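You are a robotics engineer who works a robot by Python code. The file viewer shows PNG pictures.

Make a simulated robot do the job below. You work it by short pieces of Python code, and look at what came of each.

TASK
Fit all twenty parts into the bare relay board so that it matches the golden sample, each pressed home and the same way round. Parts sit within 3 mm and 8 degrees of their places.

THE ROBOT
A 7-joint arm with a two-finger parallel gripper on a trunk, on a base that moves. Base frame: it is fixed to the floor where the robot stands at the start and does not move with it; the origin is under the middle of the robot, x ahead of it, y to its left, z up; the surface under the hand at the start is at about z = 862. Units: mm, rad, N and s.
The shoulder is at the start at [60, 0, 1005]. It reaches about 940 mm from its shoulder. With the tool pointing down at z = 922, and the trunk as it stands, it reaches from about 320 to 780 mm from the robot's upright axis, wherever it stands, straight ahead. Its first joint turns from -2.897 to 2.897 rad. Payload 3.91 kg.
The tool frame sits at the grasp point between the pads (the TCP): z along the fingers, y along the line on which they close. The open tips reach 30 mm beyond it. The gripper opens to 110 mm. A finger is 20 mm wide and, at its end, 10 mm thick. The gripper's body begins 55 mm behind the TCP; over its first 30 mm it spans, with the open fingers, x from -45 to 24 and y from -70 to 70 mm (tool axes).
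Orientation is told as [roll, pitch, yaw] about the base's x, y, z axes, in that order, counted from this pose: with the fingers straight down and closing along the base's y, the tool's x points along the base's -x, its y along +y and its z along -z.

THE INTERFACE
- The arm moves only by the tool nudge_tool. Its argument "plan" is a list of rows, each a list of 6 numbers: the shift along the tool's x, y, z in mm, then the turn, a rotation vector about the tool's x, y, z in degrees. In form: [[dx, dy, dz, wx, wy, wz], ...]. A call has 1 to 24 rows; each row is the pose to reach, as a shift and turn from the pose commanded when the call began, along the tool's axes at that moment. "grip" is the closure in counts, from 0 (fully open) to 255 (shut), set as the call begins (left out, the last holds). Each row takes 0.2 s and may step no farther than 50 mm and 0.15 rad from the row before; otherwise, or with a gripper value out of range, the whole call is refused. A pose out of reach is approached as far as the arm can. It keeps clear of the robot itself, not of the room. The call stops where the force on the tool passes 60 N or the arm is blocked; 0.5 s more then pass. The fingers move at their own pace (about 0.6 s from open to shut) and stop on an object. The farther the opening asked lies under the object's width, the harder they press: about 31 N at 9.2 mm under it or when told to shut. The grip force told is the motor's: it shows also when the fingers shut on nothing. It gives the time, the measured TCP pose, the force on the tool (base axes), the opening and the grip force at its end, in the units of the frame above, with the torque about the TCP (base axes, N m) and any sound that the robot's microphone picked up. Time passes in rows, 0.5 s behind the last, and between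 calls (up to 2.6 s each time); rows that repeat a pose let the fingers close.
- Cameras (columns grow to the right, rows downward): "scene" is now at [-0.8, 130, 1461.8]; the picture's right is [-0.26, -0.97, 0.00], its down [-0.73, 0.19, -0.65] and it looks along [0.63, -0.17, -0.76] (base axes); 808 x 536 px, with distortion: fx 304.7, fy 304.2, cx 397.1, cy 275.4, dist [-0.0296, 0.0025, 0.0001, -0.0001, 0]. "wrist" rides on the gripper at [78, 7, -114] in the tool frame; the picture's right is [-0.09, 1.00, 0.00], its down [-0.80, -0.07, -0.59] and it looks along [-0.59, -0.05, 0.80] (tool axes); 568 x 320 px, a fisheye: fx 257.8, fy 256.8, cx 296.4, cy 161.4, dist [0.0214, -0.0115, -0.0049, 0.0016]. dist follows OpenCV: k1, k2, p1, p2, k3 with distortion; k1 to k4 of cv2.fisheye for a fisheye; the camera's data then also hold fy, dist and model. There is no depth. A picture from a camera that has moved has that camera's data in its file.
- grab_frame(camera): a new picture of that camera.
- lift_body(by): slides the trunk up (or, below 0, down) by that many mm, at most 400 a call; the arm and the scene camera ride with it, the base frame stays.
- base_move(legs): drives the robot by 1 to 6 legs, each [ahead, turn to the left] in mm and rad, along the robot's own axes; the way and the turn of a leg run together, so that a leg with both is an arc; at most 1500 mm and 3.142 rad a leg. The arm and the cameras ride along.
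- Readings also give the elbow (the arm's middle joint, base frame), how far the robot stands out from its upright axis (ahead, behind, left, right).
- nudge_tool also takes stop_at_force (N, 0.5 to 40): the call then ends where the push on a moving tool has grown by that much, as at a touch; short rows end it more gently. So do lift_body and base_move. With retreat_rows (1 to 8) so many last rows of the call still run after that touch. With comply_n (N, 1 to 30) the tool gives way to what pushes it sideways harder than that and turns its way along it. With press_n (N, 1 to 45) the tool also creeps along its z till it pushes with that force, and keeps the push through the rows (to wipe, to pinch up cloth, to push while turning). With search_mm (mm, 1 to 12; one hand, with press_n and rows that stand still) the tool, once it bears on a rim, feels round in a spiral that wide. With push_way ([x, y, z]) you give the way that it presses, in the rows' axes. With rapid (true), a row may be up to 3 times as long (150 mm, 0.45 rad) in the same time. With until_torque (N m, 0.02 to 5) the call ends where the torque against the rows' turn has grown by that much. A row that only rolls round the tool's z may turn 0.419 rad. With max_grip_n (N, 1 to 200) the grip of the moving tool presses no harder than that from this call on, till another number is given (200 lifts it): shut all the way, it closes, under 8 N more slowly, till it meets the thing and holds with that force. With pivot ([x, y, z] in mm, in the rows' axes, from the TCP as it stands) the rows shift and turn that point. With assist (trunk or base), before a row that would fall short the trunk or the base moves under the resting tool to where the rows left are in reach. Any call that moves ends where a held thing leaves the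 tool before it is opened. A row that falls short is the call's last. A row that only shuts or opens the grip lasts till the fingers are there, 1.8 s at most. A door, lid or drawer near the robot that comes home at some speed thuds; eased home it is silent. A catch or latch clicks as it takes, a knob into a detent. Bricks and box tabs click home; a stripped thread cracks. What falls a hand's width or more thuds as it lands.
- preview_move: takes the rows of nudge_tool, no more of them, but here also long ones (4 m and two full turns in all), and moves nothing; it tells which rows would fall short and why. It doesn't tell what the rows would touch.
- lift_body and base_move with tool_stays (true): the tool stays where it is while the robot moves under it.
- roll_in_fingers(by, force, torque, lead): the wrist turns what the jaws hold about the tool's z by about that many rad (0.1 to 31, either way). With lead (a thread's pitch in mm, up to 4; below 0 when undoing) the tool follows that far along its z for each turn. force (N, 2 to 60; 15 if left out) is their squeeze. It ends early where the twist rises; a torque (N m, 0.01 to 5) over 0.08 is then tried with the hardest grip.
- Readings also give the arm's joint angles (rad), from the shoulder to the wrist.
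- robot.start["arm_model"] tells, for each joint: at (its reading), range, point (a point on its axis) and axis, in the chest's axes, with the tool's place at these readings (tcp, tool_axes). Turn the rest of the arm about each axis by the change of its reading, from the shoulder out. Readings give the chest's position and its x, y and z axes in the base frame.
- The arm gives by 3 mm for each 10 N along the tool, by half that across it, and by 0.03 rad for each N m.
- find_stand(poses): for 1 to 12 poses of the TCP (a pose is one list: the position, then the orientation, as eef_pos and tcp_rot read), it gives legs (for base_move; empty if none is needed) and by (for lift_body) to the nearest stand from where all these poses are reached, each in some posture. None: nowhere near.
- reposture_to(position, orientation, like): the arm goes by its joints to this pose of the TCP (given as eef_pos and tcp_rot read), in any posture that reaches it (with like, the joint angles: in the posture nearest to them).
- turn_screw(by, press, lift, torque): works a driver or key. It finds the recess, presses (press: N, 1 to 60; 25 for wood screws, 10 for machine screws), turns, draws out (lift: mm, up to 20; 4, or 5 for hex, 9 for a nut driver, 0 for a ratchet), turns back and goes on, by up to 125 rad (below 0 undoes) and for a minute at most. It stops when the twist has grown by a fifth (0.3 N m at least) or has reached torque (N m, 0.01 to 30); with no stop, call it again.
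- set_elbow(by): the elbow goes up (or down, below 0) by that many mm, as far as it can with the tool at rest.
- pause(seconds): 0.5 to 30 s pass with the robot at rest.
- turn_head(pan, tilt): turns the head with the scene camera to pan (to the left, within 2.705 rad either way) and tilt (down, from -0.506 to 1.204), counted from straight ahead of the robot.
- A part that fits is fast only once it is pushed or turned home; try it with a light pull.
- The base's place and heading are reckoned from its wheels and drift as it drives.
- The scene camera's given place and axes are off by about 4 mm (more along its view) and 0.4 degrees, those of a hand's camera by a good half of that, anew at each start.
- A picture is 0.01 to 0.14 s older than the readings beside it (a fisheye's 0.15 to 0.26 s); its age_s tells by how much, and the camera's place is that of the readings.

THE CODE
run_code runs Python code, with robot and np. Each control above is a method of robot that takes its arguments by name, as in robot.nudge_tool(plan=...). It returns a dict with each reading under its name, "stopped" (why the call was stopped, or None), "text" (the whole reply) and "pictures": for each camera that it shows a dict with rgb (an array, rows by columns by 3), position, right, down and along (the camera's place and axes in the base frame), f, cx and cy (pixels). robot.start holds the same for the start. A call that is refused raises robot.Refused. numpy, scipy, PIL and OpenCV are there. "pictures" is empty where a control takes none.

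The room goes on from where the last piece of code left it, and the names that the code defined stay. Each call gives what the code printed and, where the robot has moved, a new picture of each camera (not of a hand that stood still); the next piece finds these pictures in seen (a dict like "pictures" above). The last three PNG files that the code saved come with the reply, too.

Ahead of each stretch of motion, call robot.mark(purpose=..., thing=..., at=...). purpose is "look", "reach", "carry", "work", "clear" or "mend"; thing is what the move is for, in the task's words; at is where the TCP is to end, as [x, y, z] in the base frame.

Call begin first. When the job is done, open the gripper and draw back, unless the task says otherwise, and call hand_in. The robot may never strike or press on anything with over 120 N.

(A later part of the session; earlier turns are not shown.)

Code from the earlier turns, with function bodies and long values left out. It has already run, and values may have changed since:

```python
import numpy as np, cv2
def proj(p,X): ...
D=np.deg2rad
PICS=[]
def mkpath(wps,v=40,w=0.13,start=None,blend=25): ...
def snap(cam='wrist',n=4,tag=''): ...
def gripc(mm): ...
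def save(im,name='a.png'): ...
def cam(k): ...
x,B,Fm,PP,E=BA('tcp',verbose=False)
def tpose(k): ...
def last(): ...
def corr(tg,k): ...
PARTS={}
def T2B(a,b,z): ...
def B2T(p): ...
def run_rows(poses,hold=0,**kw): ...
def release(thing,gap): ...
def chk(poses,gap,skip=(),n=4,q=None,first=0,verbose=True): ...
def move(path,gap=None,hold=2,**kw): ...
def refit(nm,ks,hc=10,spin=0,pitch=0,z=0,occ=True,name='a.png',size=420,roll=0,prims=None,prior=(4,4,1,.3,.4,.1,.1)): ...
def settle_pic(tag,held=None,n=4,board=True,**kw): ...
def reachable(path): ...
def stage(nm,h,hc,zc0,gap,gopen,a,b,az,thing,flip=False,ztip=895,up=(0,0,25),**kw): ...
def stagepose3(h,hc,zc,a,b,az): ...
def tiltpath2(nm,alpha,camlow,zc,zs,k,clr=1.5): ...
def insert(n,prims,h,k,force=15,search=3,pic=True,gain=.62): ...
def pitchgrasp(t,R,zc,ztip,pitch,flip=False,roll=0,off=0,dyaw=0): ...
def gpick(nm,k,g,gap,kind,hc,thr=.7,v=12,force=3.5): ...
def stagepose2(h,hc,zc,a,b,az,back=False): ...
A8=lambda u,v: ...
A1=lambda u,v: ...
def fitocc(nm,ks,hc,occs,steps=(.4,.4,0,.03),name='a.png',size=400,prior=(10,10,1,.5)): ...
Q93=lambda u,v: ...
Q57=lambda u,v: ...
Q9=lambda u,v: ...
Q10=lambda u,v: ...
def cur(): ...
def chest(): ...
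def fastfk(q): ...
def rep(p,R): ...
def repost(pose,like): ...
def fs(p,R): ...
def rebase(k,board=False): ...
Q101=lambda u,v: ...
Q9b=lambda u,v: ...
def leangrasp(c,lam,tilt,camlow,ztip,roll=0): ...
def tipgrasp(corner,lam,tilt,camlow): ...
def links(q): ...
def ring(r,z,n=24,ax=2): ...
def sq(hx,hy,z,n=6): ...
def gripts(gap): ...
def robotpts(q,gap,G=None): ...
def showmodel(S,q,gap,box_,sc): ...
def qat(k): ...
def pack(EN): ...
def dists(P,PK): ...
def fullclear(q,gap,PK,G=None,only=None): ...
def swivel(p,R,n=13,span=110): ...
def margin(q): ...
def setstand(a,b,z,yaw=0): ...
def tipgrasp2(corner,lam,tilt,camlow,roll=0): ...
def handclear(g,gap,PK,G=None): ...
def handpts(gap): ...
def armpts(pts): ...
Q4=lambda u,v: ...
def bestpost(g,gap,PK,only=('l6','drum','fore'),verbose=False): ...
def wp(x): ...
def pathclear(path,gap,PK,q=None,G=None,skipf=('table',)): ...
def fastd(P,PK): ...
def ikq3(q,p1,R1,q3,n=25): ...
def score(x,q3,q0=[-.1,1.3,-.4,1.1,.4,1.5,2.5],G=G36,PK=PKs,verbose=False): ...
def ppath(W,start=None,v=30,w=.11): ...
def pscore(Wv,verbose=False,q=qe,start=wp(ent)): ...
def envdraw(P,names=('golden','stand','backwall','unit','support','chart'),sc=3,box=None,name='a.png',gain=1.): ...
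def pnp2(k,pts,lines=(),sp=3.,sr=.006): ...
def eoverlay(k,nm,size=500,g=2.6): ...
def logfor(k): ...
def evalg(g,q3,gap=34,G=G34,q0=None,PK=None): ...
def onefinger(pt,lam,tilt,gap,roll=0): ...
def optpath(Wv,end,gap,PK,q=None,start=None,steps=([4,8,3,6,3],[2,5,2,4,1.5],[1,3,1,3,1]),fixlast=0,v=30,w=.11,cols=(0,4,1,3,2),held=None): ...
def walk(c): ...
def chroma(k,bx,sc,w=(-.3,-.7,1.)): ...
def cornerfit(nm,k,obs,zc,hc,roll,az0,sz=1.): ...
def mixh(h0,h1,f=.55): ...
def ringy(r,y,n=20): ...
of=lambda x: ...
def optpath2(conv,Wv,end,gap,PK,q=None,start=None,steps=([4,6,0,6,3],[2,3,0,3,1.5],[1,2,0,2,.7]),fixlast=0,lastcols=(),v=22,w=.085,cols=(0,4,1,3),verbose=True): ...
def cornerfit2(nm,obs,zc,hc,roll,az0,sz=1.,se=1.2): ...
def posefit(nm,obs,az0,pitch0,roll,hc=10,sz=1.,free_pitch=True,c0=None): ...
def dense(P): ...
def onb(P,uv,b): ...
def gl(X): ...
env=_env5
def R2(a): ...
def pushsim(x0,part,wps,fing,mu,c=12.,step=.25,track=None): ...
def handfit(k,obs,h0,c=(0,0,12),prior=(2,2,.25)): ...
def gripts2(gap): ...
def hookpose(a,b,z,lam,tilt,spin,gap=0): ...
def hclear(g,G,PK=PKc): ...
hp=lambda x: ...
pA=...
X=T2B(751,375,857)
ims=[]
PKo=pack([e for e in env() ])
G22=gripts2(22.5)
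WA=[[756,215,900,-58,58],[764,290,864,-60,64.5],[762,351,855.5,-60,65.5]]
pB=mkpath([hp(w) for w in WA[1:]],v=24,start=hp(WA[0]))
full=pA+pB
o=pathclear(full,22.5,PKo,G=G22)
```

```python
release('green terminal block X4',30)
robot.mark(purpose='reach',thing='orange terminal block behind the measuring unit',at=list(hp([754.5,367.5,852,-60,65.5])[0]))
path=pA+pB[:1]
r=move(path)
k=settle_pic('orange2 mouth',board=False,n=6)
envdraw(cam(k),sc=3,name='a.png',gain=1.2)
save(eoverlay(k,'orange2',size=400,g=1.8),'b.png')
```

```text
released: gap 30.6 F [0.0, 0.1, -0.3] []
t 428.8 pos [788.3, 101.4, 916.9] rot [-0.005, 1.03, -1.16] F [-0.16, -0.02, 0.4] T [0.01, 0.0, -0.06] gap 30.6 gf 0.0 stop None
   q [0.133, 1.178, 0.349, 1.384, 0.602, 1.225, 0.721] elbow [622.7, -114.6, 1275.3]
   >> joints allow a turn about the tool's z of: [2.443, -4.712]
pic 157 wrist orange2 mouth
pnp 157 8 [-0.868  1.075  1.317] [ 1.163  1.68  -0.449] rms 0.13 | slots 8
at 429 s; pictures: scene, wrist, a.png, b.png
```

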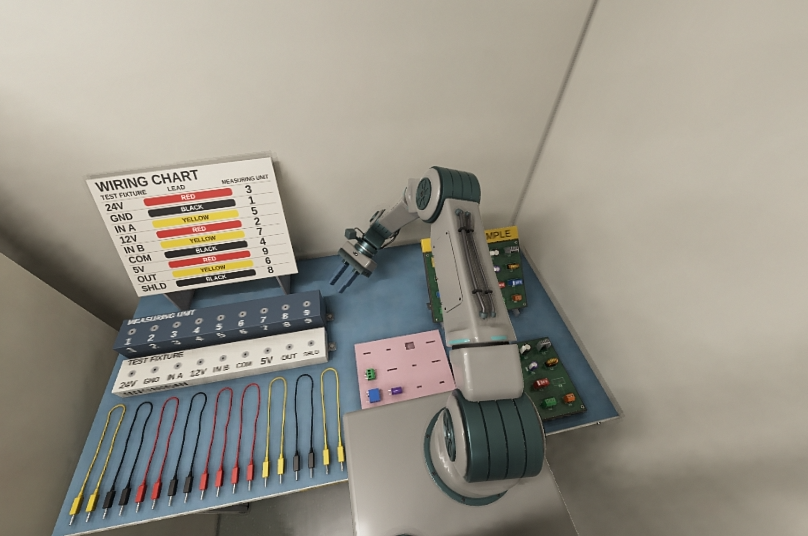

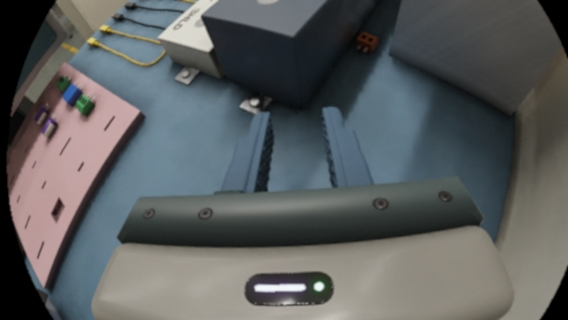

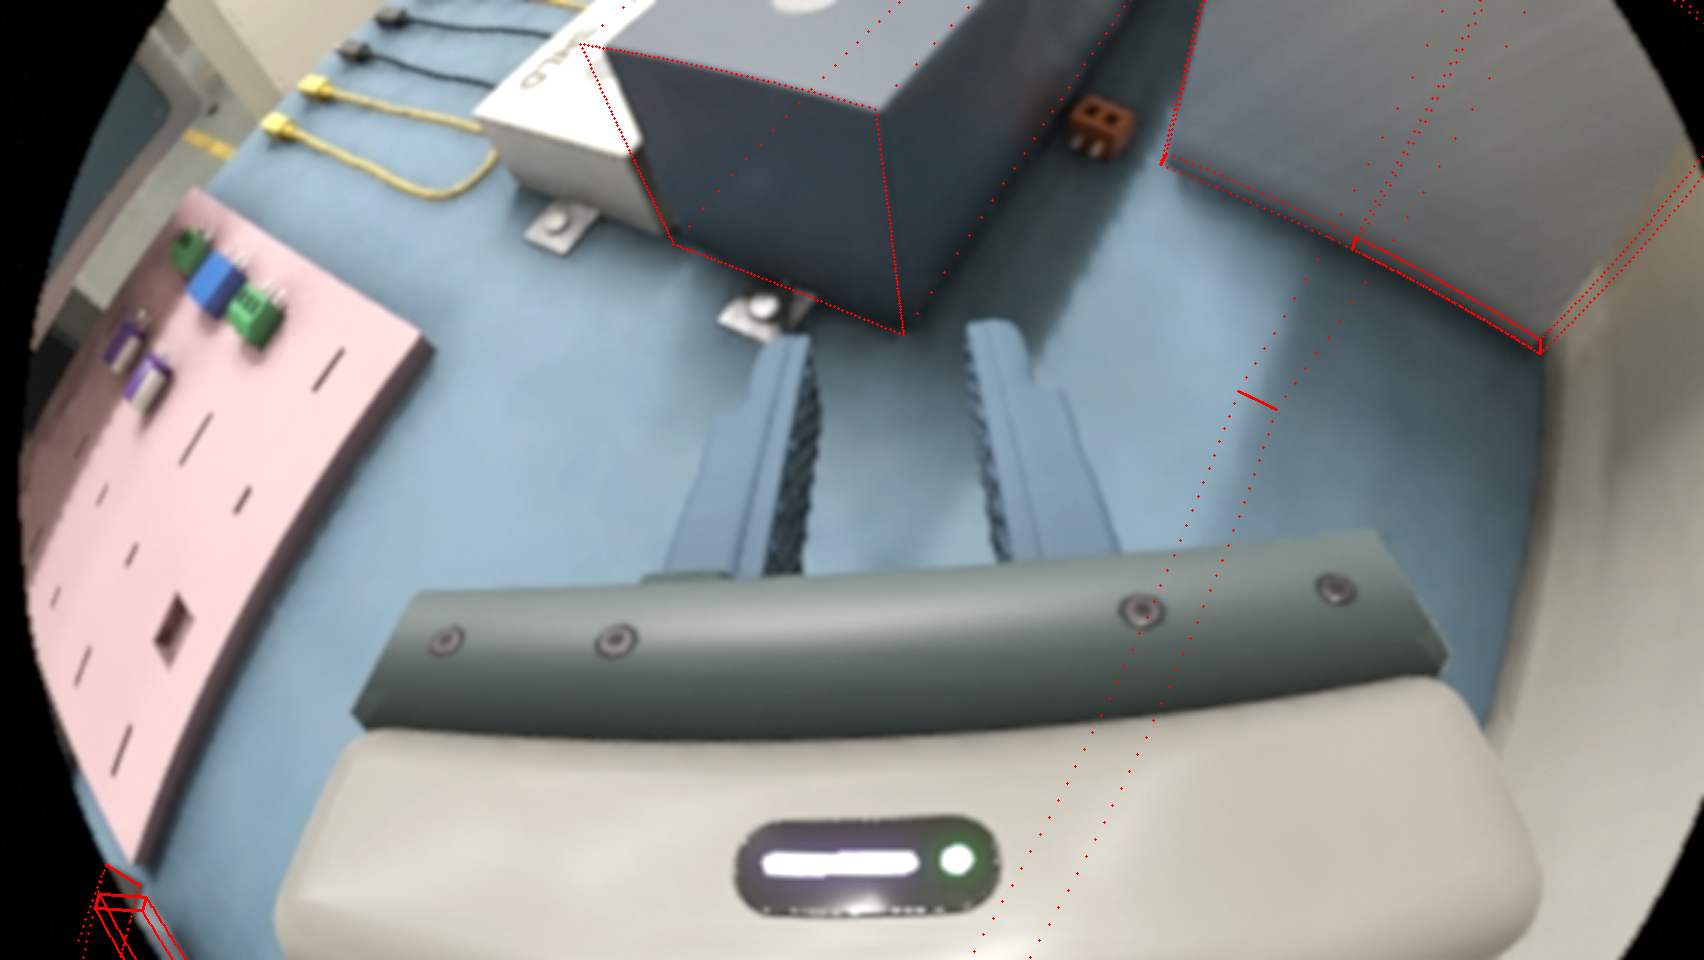

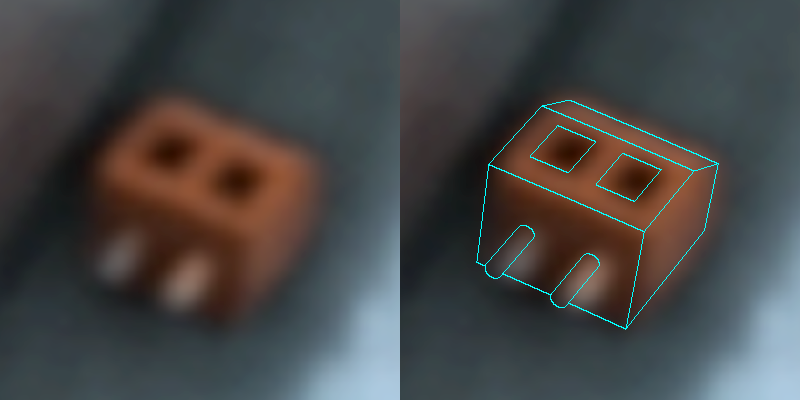

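```python
old=dict(PARTS['orange2'])
im=refit('orange2',[157,77,76],hc=10,name='a.png',occ=False)
new=dict(PARTS['orange2'])
PARTS['orange2']=dict(old)
im=refit('orange2',[157],hc=10,name='b.png',occ=False)
print(E[157])
```

```text
orange2 moved [ 0.105 -0.039  0.   ] az 0.0 spin 0.0 pitch 0.0 roll 0.0 sd [0.3 0.  0.  0. ] cost 15 | c [751.5 378.7 857. ] az 83.6 y axis up 0.0 front up
orange2 moved [ 0.84  -0.154  0.   ] az 1.8 spin 0.0 pitch 0.0 roll 0.0 sd [0.5 0.  0.  0. ] cost 6 | c [752.2 378.7 857. ] az 85.4 y axis up 0.0 front up
[-0.868  1.075  1.317  0.001  0.002 -0.   ]
at 429 s; pictures: a.png, b.png
```

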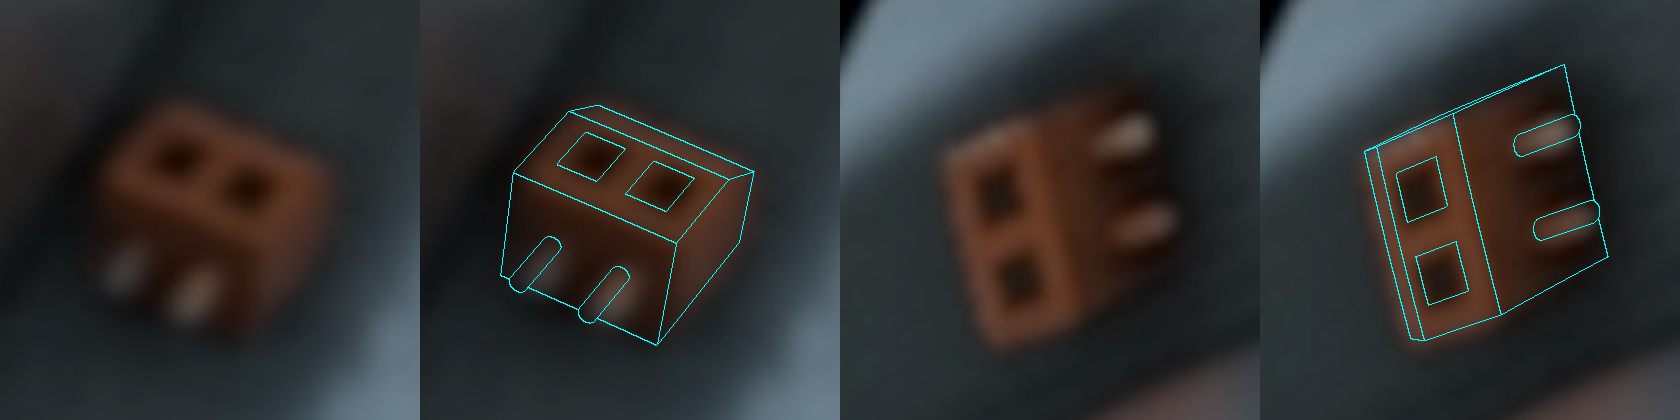

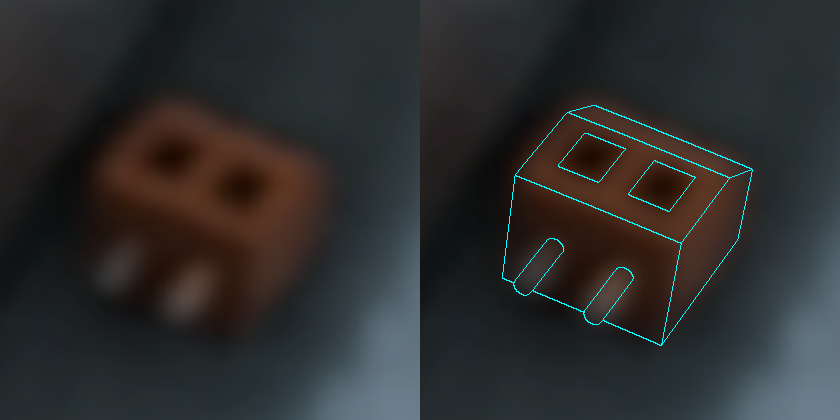

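```python
Wn=[[764,290,864,-60,64.5],[762,350,855.5,-60,65.5]]
pC=mkpath([corr(hp(w),157) for w in Wn],v=24)
for i,(g) in enumerate(pC): print(i,hclear((g[0]+E[157][:3],g[1]),gripts2(30 if i<2 else 22.5),PKo)[:3])
r=run_rows(pC[:3],grip=gripc(22.5)); print(r['force'],r['stopped'])
r=move(pC[3:],stop_at_force=5)
k=settle_pic('orange2 front',board=False,n=8)
envdraw(cam(k),sc=3,name='a.png',gain=1.3)
save(eoverlay(k,'orange2',size=500,g=1.8),'b.png')
```

```text
0 [(29.5, 'wrist', 'backwall'), (31.1, 'finger', 'unit'), (50.6, 'body', 'table')]
1 [(14.9, 'finger', 'unit'), (26.9, 'wrist', 'backwall'), (38.5, 'body', 'table')]
2 [(8.6, 'finger', 'unit'), (24.4, 'wrist', 'backwall'), (26.3, 'body', 'table')]
3 [(10.0, 'finger', 'unit'), (17.6, 'body', 'table'), (23.2, 'wrist', 'backwall')]
4 [(9.3, 'finger', 'unit'), (14.0, 'body', 'table'), (23.6, 'wrist', 'backwall')]
5 [(8.7, 'finger', 'unit'), (10.4, 'body', 'table'), (15.0, 'finger', 'orange2')]
6 [(8.4, 'finger', 'unit'), (9.0, 'body', 'table'), (9.3, 'finger', 'support')]
[-0.8, -0.7, 0.1] None
t 433.4 pos [813.0, 218.6, 874.9] rot [0.002, 1.143, -1.184] F [0.16, 0.08, -0.26] T [0.01, -0.02, 0.0] gap 22.6 gf 0.1 stop None
   q [-0.028, 1.384, 0.426, 1.15, 0.693, 1.194, 0.801] elbow [644.8, -53.0, 1200.1]
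   >> joints allow a turn about the tool's z of: [2.269, -4.538]
pic 158 wrist orange2 front
too few features
at 433 s; pictures: scene, wrist, a.png, b.png
```

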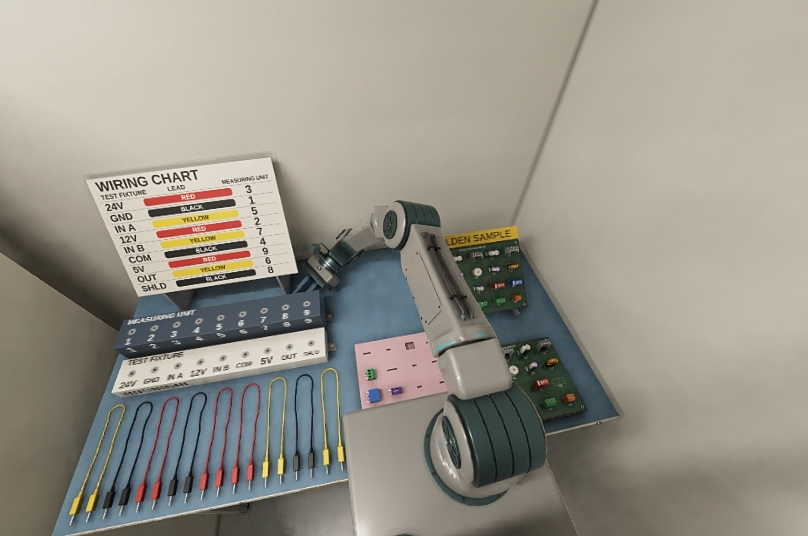

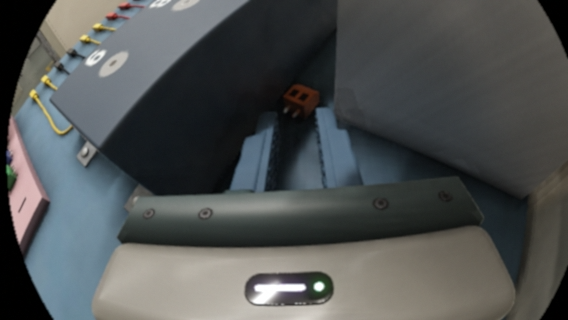

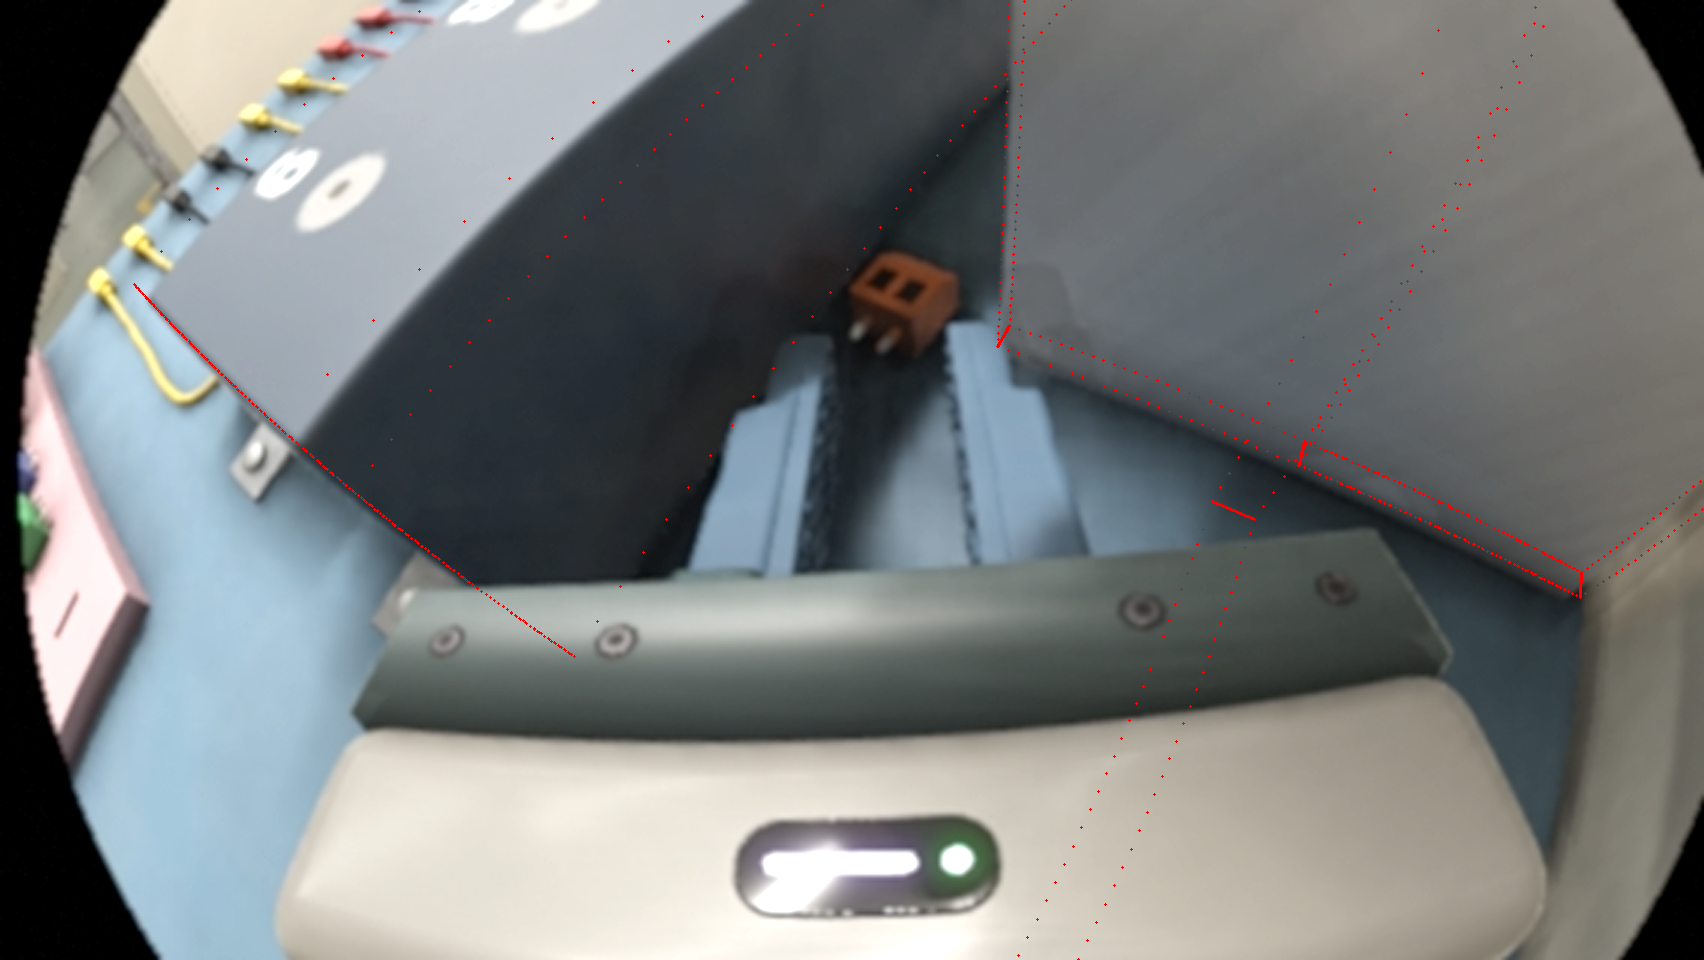

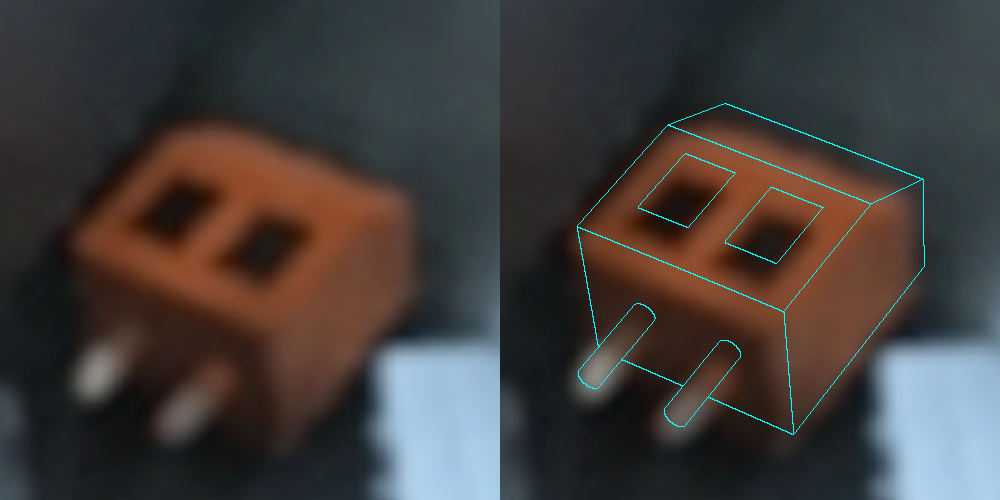

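```python
E[158]=E[157].copy()
keep=dict(PARTS['orange2'])
im=refit('orange2',[158],hc=10,name='b.png',size=500)
envdraw(cam(158),sc=7,box=(220,20,400,170),name='a.png',gain=1.9)
```

```text
orange2 moved [-1.219  0.061  0.   ] az -0.8 spin 0.0 pitch 0.0 roll 0.0 sd [0.4 0.  0.  0. ] cost 12 | c [751.  378.6 857. ] az 84.6 y axis up 0.0 front up
at 433 s; pictures: b.png, a.png
```

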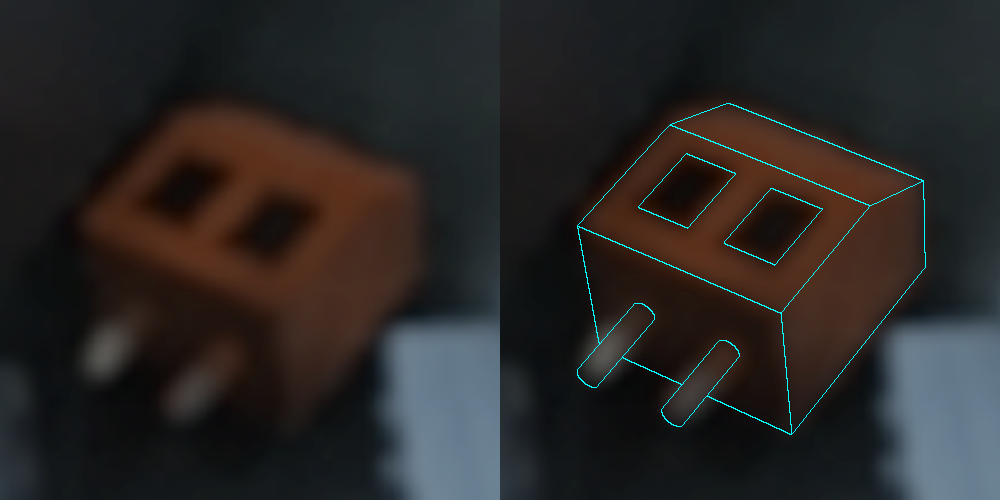

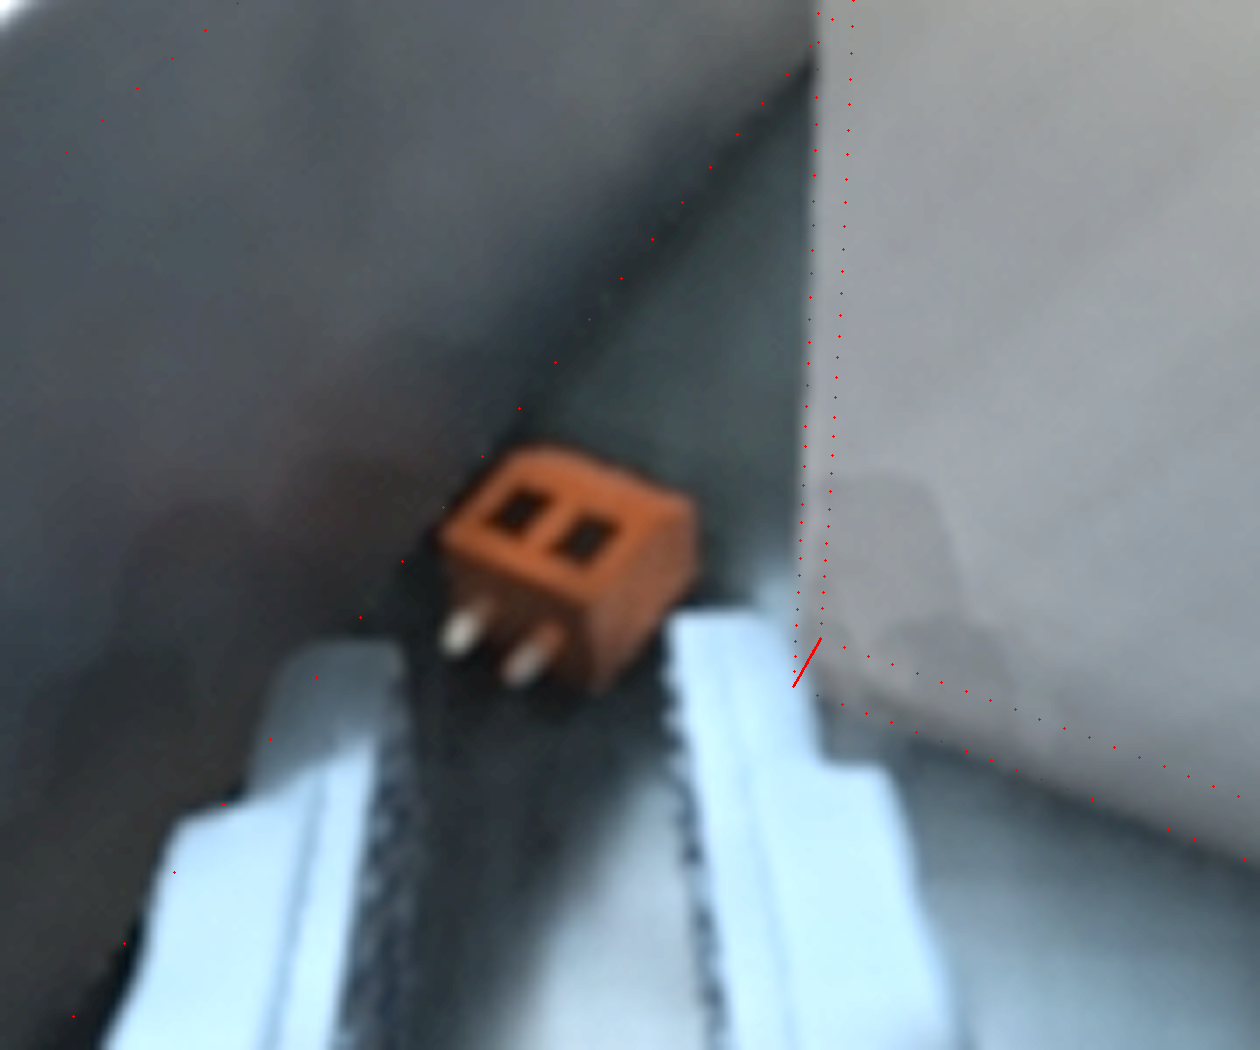

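```python
def planview(xs,gap,name='a.png',sc=14,org=(722,395)):
    W,H=64*sc,64*sc; ims=[]
    for x in xs:
        im=np.full((H,W,3),255,np.uint8); U=lambda P:(np.c_[(np.atleast_2d(P)[:,0]-org[0])*sc,(org[1]-np.atleast_2d(P)[:,1])*sc]).astype(np.int32)
        for nm,c,h,Rb in env():
            if nm in('unit','support'): cv2.fillPoly(im,[U(np.array([[c[0]+i*h[0],c[1]+j*h[1]] for i,j in((-1,-1),(1,-1),(1,1),(-1,1))]))],(150,150,150))
        Q=PARTS['orange2']; f=lambda L:np.array([B2T(Q['t']+Q['R']@np.array(v,float))[:2] for v in L])
        cv2.fillPoly(im,[U(f([[0,-8.3,0],[0,8.3,0],[0,8.3,19.6],[0,-8.3,19.6]]))],(240,130,50))
        for s in(-1,1): cv2.fillPoly(im,[U(f([[0,s*3.75-.9,0],[0,s*3.75+.9,0],[0,s*3.75+.9,-7.3],[0,s*3.75-.9,-7.3]]))],(90,90,90))
        p,R=hp(x) if len(x)==5 else x
        for z,col in((857,(0,0,255)),(863.8,(0,160,0)),(869.5,(200,200,200))):
            for s in(-1,1):
                pts=[]
                for y,zz in((gap/2,30),(gap/2+9.5,30),(gap/2+9.5,7),(gap/2+18,7),(gap/2+18,-5),(gap/2,-5)):
                    o=p+R@[0,s*y,zz]; xx=(z-o[2])/R[2,0]
                    if xx<-10: # underside
                        o=p+R@[-10,s*y,0]; o=o+R[:,2]*(z-o[2])/R[2,2]; pts.append(B2T(o)[:2])
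                    else: pts.append(B2T(o+R[:,0]*xx)[:2])
                cv2.polylines(im,[U(np.array(pts))],True,col,1)
        ims.append(im)
    save(np.hstack(ims),name)
now=tpose(158); print(B2T(now[0]+now[1]@[-10,0,30]))
planview([now,[754.5,367.5,852,-60,65.5]],22.5)
for x in ([754.5,367.5,852,-60,65.5],[754.5,367.5,852,-63,65.5],[755,368,852,-63,66]):
    print(x,hclear(hp(x),G22,pack(env(('orange2',))))[:7])
```

```text
[763.394 349.776 854.712]
[754.5, 367.5, 852, -60, 65.5] [(0.9, 'finger', 'unit'), (2.3, 'finger', 'support'), (5.4, 'body', 'table'), (6.4, 'body', 'unit'), (6.4, 'cam', 'chart'), (31.6, 'wrist', 'backwall'), (33.7, 'wrist', 'table')]
[754.5, 367.5, 852, -63, 65.5] [(0.8, 'finger', 'unit'), (2.1, 'body', 'unit'), (2.4, 'finger', 'support'), (5.4, 'body', 'table'), (6.5, 'cam', 'chart'), (33.7, 'wrist', 'table'), (40.4, 'body', 'support')]
[755, 368, 852, -63, 66] [(1.4, 'finger', 'unit'), (1.8, 'finger', 'support'), (2.9, 'body', 'unit'), (4.6, 'body', 'table'), (7.9, 'cam', 'chart'), (32.6, 'wrist', 'table'), (39.5, 'wrist', 'backwall')]
at 433 s; pictures: a.png
```

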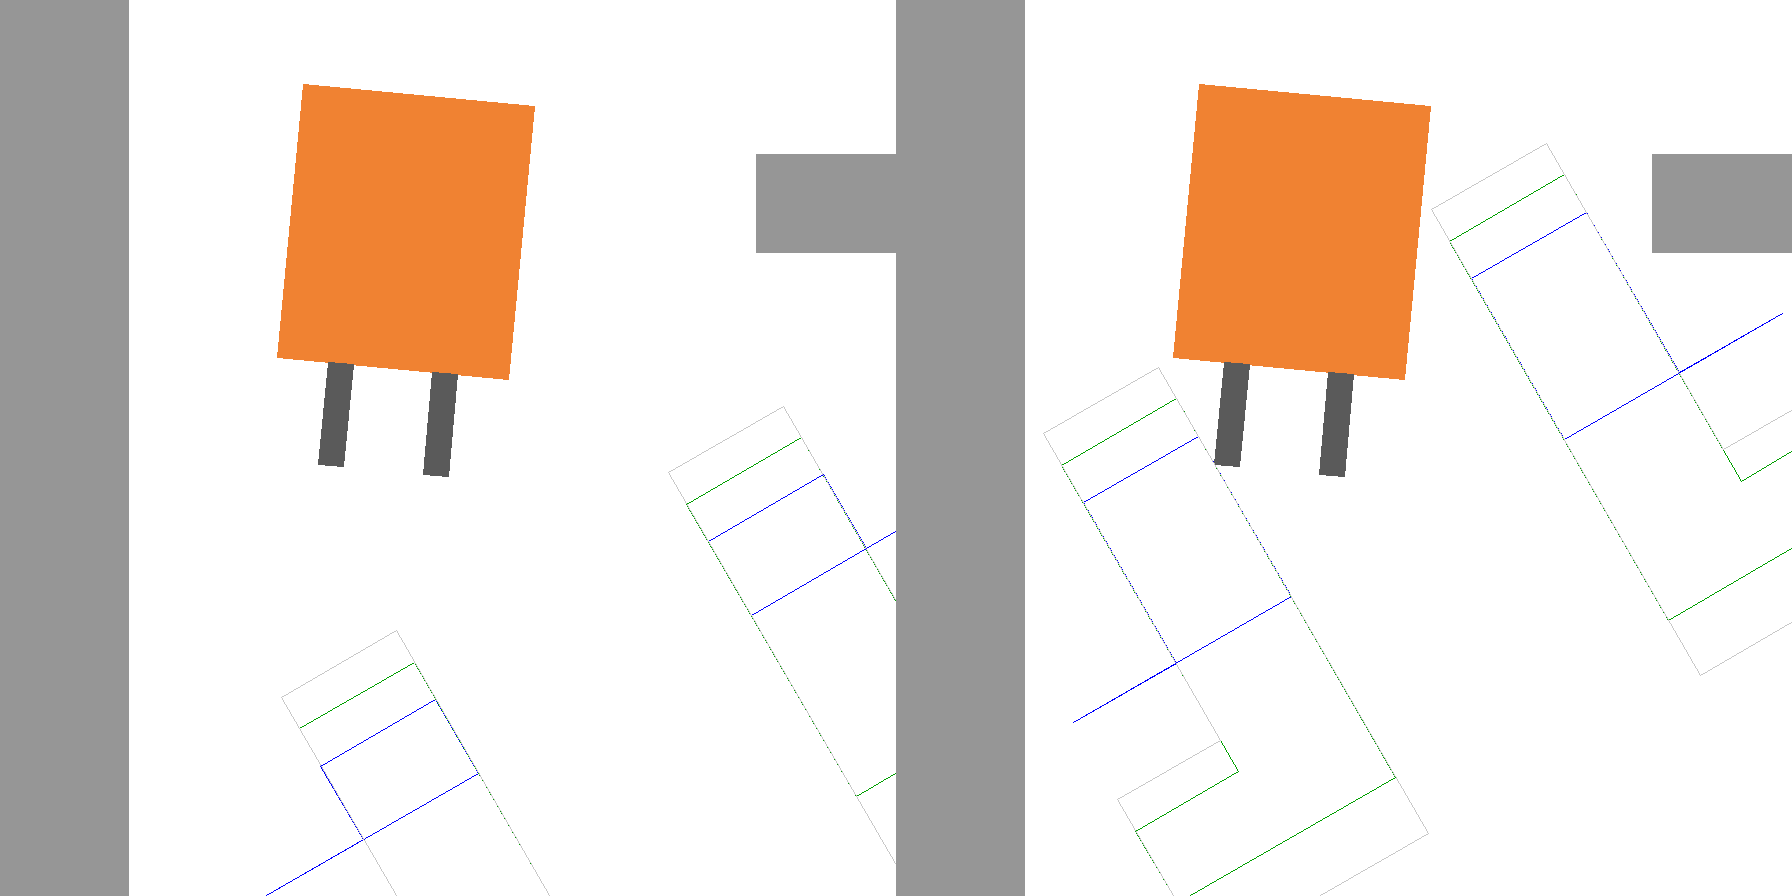

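```python
def pinchsim(x0,wps,mup,mue,c=7.5,step=.1,z0=852.,tilt=65.5):
    """wps rows (a,b,lam,gap) of the lower tip corner; returns pose, gap at jam"""
    x=np.array(x0,float); M=np.diag([1,1,1/c**2]); wps=np.array(wps,float); ct=1/np.tan(D(tilt))
    body=np.array([[-9.8,-8.3],[9.8,-8.3],[9.8,8.3],[-9.8,8.3]]); pins=[np.array([[-17.1,s*3.75-.9],[-9.8,s*3.75-.9],[-9.8,s*3.75+.9],[-17.1,s*3.75+.9]]) for s in(-1,1)]
    def pen(P,Qp):
        E_=np.roll(Qp,-1,0)-Qp; N=np.c_[E_[:,1],-E_[:,0]]/np.linalg.norm(E_,axis=1)[:,None]; d=np.einsum('pij,ij->pi',P[:,None]-Qp[None],N); j=d.argmax(1); dd=d.max(1)
        return [(P[i],N[j[i]],dd[i]) for i in range(len(P)) if dd[i]<.15]
    for w0,w1 in zip(wps[:-1],wps[1:]):
        n=max(1,int(np.ceil(max(np.linalg.norm((w1-w0)[:2]),abs(w1-w0)[3]*.5)/step)))
        for i in range(n):
            f=w0+(w1-w0)*i/n; df=(w1-w0)/n; Rf=R2(D(f[2]+180)); C=[]
            for s in(-1,1):
                u=df[:2]+Rf@[0,s*df[3]/2]
                for poly,z in((body,863.8),(pins[0],857.5),(pins[1],857.5)):
                    e=(z-z0)*ct; y0,y1=sorted((s*f[3]/2,s*(f[3]/2+9.5))); Fw=np.array([[-12,y0],[e,y0],[e,y1],[-12,y1]])@Rf.T+f[:2]; P=poly@R2(x[2]).T+x[:2]
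                    for p,nn,d in [(p,-nn,d) for p,nn,d in pen(Fw,P)]+pen(P,Fw):
                        C.append((p,nn,d,u,mup if abs(nn@Rf[:,1])>.75 else mue))
            v=np.zeros(3); L=np.zeros((len(C),2))
            for it in range(40 if C else 0):
                for j,(p,nn,d,u,mu) in enumerate(C):
                    r=p-x[:2]
                    for ax,e in enumerate((nn,np.array([-nn[1],nn[0]]))):
                        J=np.r_[e,r[0]*e[1]-r[1]*e[0]]; l=L[j,ax]+(u@e-(d if d>0 else d*.3)*(ax==0)-J@v)/(J@M@J)
                        l=max(l,0) if ax==0 else np.clip(l,-mu*L[j,0],mu*L[j,0]); v+=M@J*(l-L[j,ax]); L[j,ax]=l
            x+=v
            if C and min(cc[2] for cc in C)<-.35: break
        else: continue
        break
    q=Rf.T@(x[:2]-f[:2])
    return np.round([x[0],x[1],np.rad2deg(x[2]),f[3],q[0]],1)
x0=(751,378.6,D(84.6))
for a1,a2,b2 in((754.3,754.3,367.5),(754.3,755.8,367.5),(754.3,755.5,368.7),(754.3,757,366)):
    for err in((0,0),(.7,-.7),(-.7,.7),(.7,.7)):
        print((a1,a2,b2),err,[pinchsim(x0,np.array([[a1,361,-60,22.5],[a1,min(b2,366.5),-60,22.5],[a2,b2,-60,22.5],[a2,b2,-60,2]])+[err[0],err[1],0,0],mp,me).tolist() for mp,me in((1.,.3),(1.,1.),(.5,.3))])
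```

```text
(754.3, 754.3, 367.5) (0, 0) [[750.1, 380.9, 95.5, 16.1, 13.7], [750.1, 380.9, 95.5, 16.1, 13.7], [746.6, 381.8, 119.3, 9.0, 16.2]]
(754.3, 754.3, 367.5) (0.7, -0.7) [[750.9, 380.9, 93.6, 16.1, 14.3], [750.9, 380.9, 93.6, 16.1, 14.3], [747.5, 381.2, 109.8, 13.7, 16.2]]
(754.3, 754.3, 367.5) (-0.7, 0.7) [[749.0, 381.0, 98.9, 15.7, 13.4], [749.0, 381.0, 98.9, 15.7, 13.4], [745.3, 381.4, 115.4, 13.1, 15.5]]
(754.3, 754.3, 367.5) (0.7, 0.7) [[751.3, 382.1, 91.9, 16.5, 13.9], [751.3, 382.1, 91.9, 16.5, 13.9], [746.7, 381.3, 115.5, 13.1, 15.5]]
(754.3, 755.8, 367.5) (0, 0) [[751.3, 381.7, 95.8, 15.7, 14.5], [751.3, 381.7, 95.8, 15.7, 14.5], [748.0, 381.7, 119.7, 9.0, 16.2]]
(754.3, 755.8, 367.5) (0.7, -0.7) [[751.8, 382.0, 95.8, 15.3, 15.5], [751.8, 382.0, 95.8, 15.3, 15.5], [749.1, 381.7, 117.3, 9.0, 16.6]]
(754.3, 755.8, 367.5) (-0.7, 0.7) [[750.9, 381.4, 95.9, 16.1, 13.6], [750.9, 381.4, 95.9, 16.1, 13.6], [746.8, 381.3, 115.5, 13.1, 15.5]]
(754.3, 755.8, 367.5) (0.7, 0.7) [[751.8, 382.6, 96.5, 15.5, 14.8], [751.8, 382.6, 96.5, 15.5, 14.8], [748.2, 381.3, 115.5, 13.1, 15.5]]
(754.3, 755.5, 368.7) (0, 0) [[751.4, 382.4, 94.8, 16.1, 13.9], [751.4, 382.4, 94.8, 16.1, 13.9], [747.0, 381.4, 117.8, 12.7, 15.2]]
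(754.3, 755.5, 368.7) (0.7, -0.7) [[751.9, 382.8, 94.3, 15.7, 14.9], [751.9, 382.8, 94.3, 15.7, 14.9], [748.0, 381.3, 114.9, 13.1, 15.6]]
(754.3, 755.5, 368.7) (-0.7, 0.7) [[750.4, 382.3, 97.7, 15.9, 13.4], [750.4, 382.3, 97.7, 15.9, 13.4], [747.8, 381.5, 112.5, 13.9, 14.0]]
(754.3, 755.5, 368.7) (0.7, 0.7) [[752.1, 383.5, 93.7, 16.1, 14.3], [752.1, 383.5, 93.7, 16.1, 14.3], [749.4, 381.5, 111.6, 14.1, 13.8]]
(754.3, 757, 366) (0, 0) [[751.8, 381.5, 98.0, 14.9, 16.0], [751.8, 381.5, 98.0, 14.9, 16.0], [750.0, 381.4, 114.9, 9.2, 16.8]]
(754.3, 757, 366) (0.7, -0.7) [[749.9, 380.0, 94.8, 8.2, 16.7], [750.2, 382.2, 100.8, 2.2, 18.4], [749.3, 381.5, 104.5, 2.2, 18.2]]
(754.3, 757, 366) (-0.7, 0.7) [[751.4, 381.3, 97.3, 15.3, 15.1], [751.4, 381.3, 97.3, 15.3, 15.1], [748.8, 381.4, 117.7, 9.0, 16.5]]
(754.3, 757, 366) (0.7, 0.7) [[751.8, 381.6, 102.0, 14.5, 15.9], [751.8, 381.6, 102.0, 14.5, 15.9], [750.0, 380.8, 111.3, 13.5, 16.0]]
at 433 s; pictures: none, as the robot has not moved
```

```python
x1=[755,360.5,852.5,-60,65.5]
print(hclear(hp(x1),G22,PKo)[:5])
r=move(mkpath([corr(hp(x1),158)],v=6),stop_at_force=3,hold=2)
snap(n=8,tag='orange2 slot'); k=last(); E[k]=E[158].copy()
keep=dict(PARTS['orange2'])
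im=refit('orange2',[k],hc=10,name='b.png',size=500)
envdraw(cam(k),sc=7,box=(220,40,400,170),name='c.png',gain=1.9)
now=tpose(k); print(B2T(now[0]+now[1]@[-10,0,30]))
planview([now],22.5)
```

```text
[(1.4, 'finger', 'unit'), (3.0, 'finger', 'orange2'), (5.4, 'finger', 'support'), (5.9, 'body', 'table'), (6.9, 'body', 'unit')]
t 434.8 pos [805.5, 229.0, 874.0] rot [0.002, 1.143, -1.184] F [0.43, 0.09, 0.14] T [-0.01, 0.04, -0.03] gap 22.6 gf 0.0 stop None
   q [-0.038, 1.381, 0.433, 1.175, 0.703, 1.164, 0.796] elbow [646.3, -49.5, 1201.3]
   >> joints allow a turn about the tool's z of: [2.269, -4.538]
pic 159 wrist orange2 slot
orange2 moved [-0.958 -1.215  0.   ] az -0.1 spin 0.0 pitch 0.0 roll 0.0 sd [0.3 0.  0.  0. ] cost 12 | c [750.2 377.3 857. ] az 84.5 y axis up 0.0 front up
[754.514 359.025 853.812]
at 435 s; pictures: scene, wrist, b.png, c.png, a.png
```

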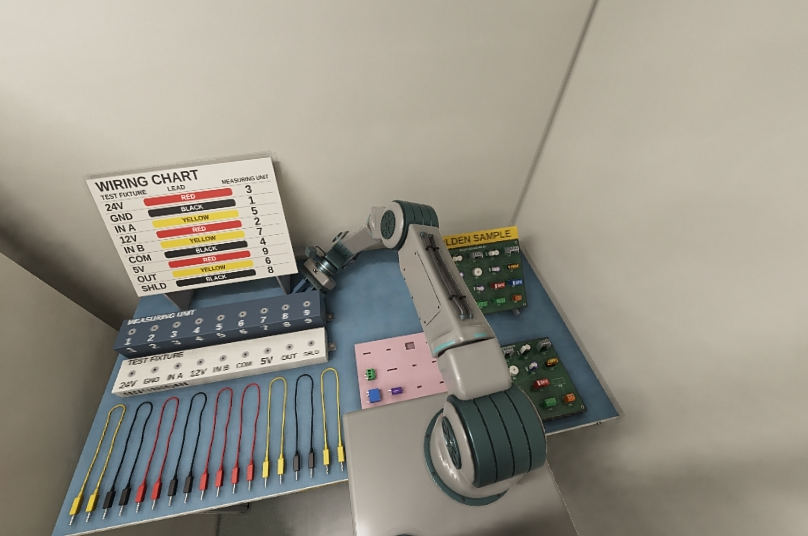

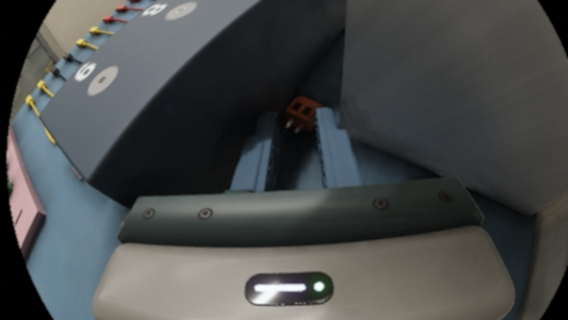

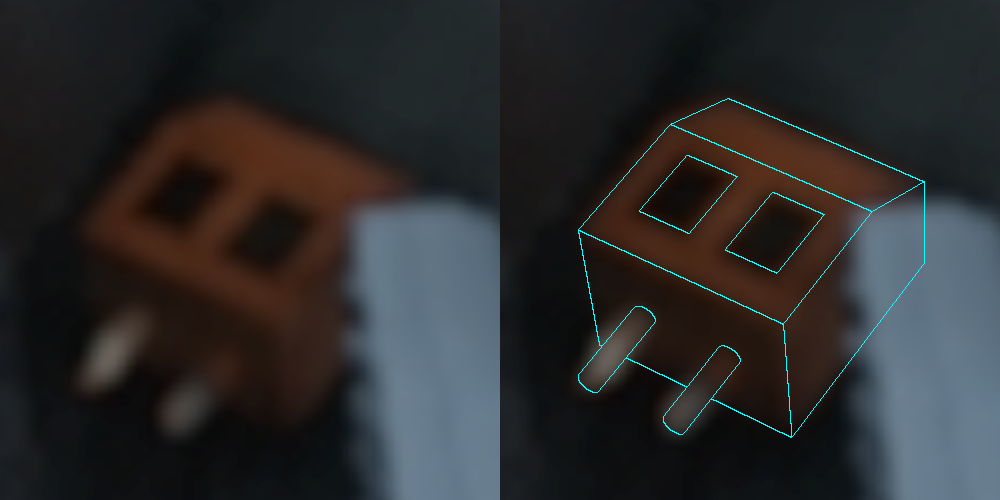

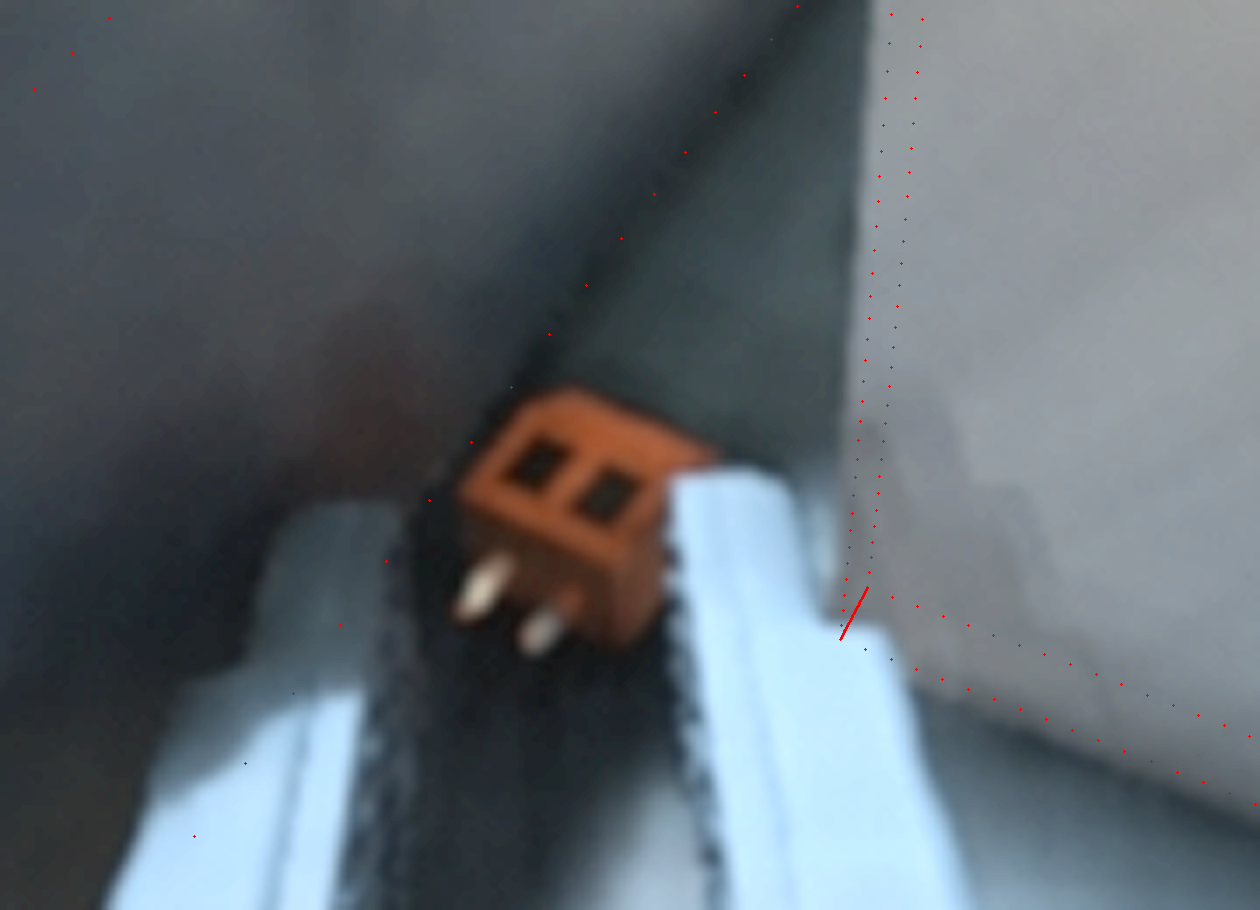

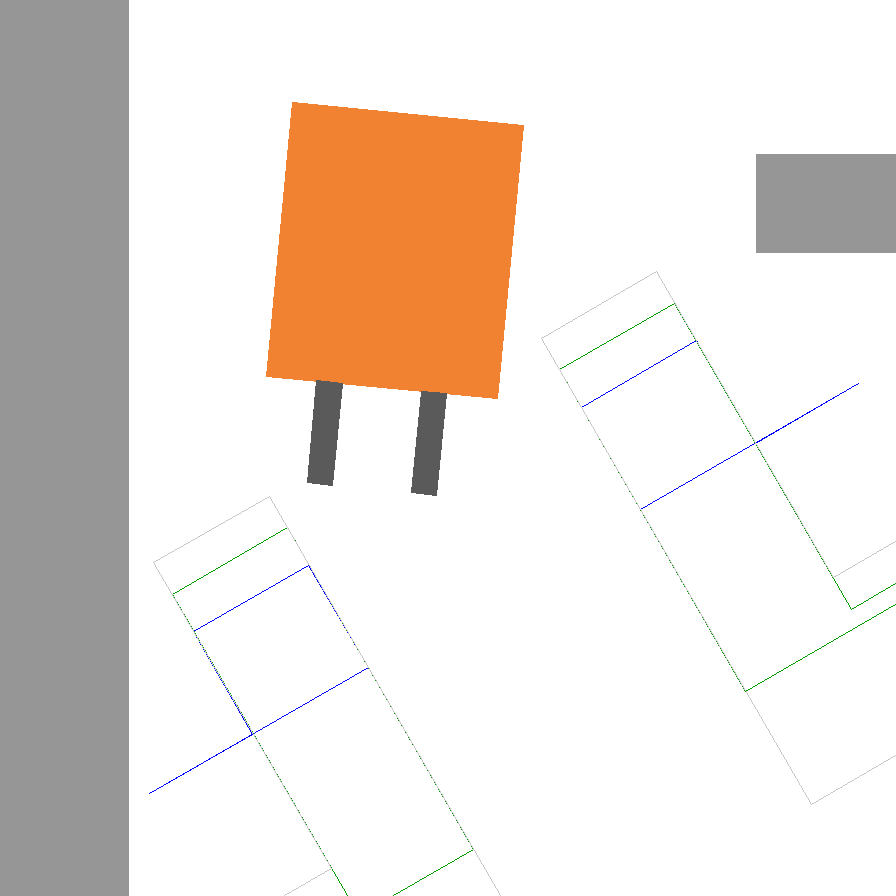

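```python
k=159
E[k][:3]=hp(x1)[0]-PICS[k]['tcp']
PARTS['orange2']=dict(keep)
im=refit('orange2',[k],hc=10,name=None,size=500)
ims=[]
for kk in (158,159):
    P=cam(kk); b=(260,0,380,140); sc=7
    im=cv2.resize(P['rgb'][b[1]:b[3],b[0]:b[2]],None,fx=sc,fy=sc,interpolation=cv2.INTER_CUBIC); im=np.clip((im/255.)**.6*255*1.9-40,0,255).astype(np.uint8)
    for X in [np.array([T2B(731.2,y,850) for y in np.arange(350,560,6)]),np.array([T2B(776,384,z) for z in np.arange(850,960,4)]),np.array([T2B(776,377,z) for z in np.arange(850,960,4)])]:
        for u in proj(P,X): cv2.circle(im,(int((u[0]-b[0]+.5)*sc),int((u[1]-b[1]+.5)*sc)),1,(255,0,0),-1)
    ims.append(im)
save(np.hstack(ims),'b.png')
planview([tpose(k),[754.2,367.3,852,-60,65.5]],22.5)
```

```text
orange2 moved [ 0.182 -0.744  0.   ] az -0.3 spin 0.0 pitch 0.0 roll 0.0 sd [0.3 0.  0.  0. ] cost 11 | c [751.3 377.9 857. ] az 84.3 y axis up 0.0 front up
at 435 s; pictures: b.png, a.png
```

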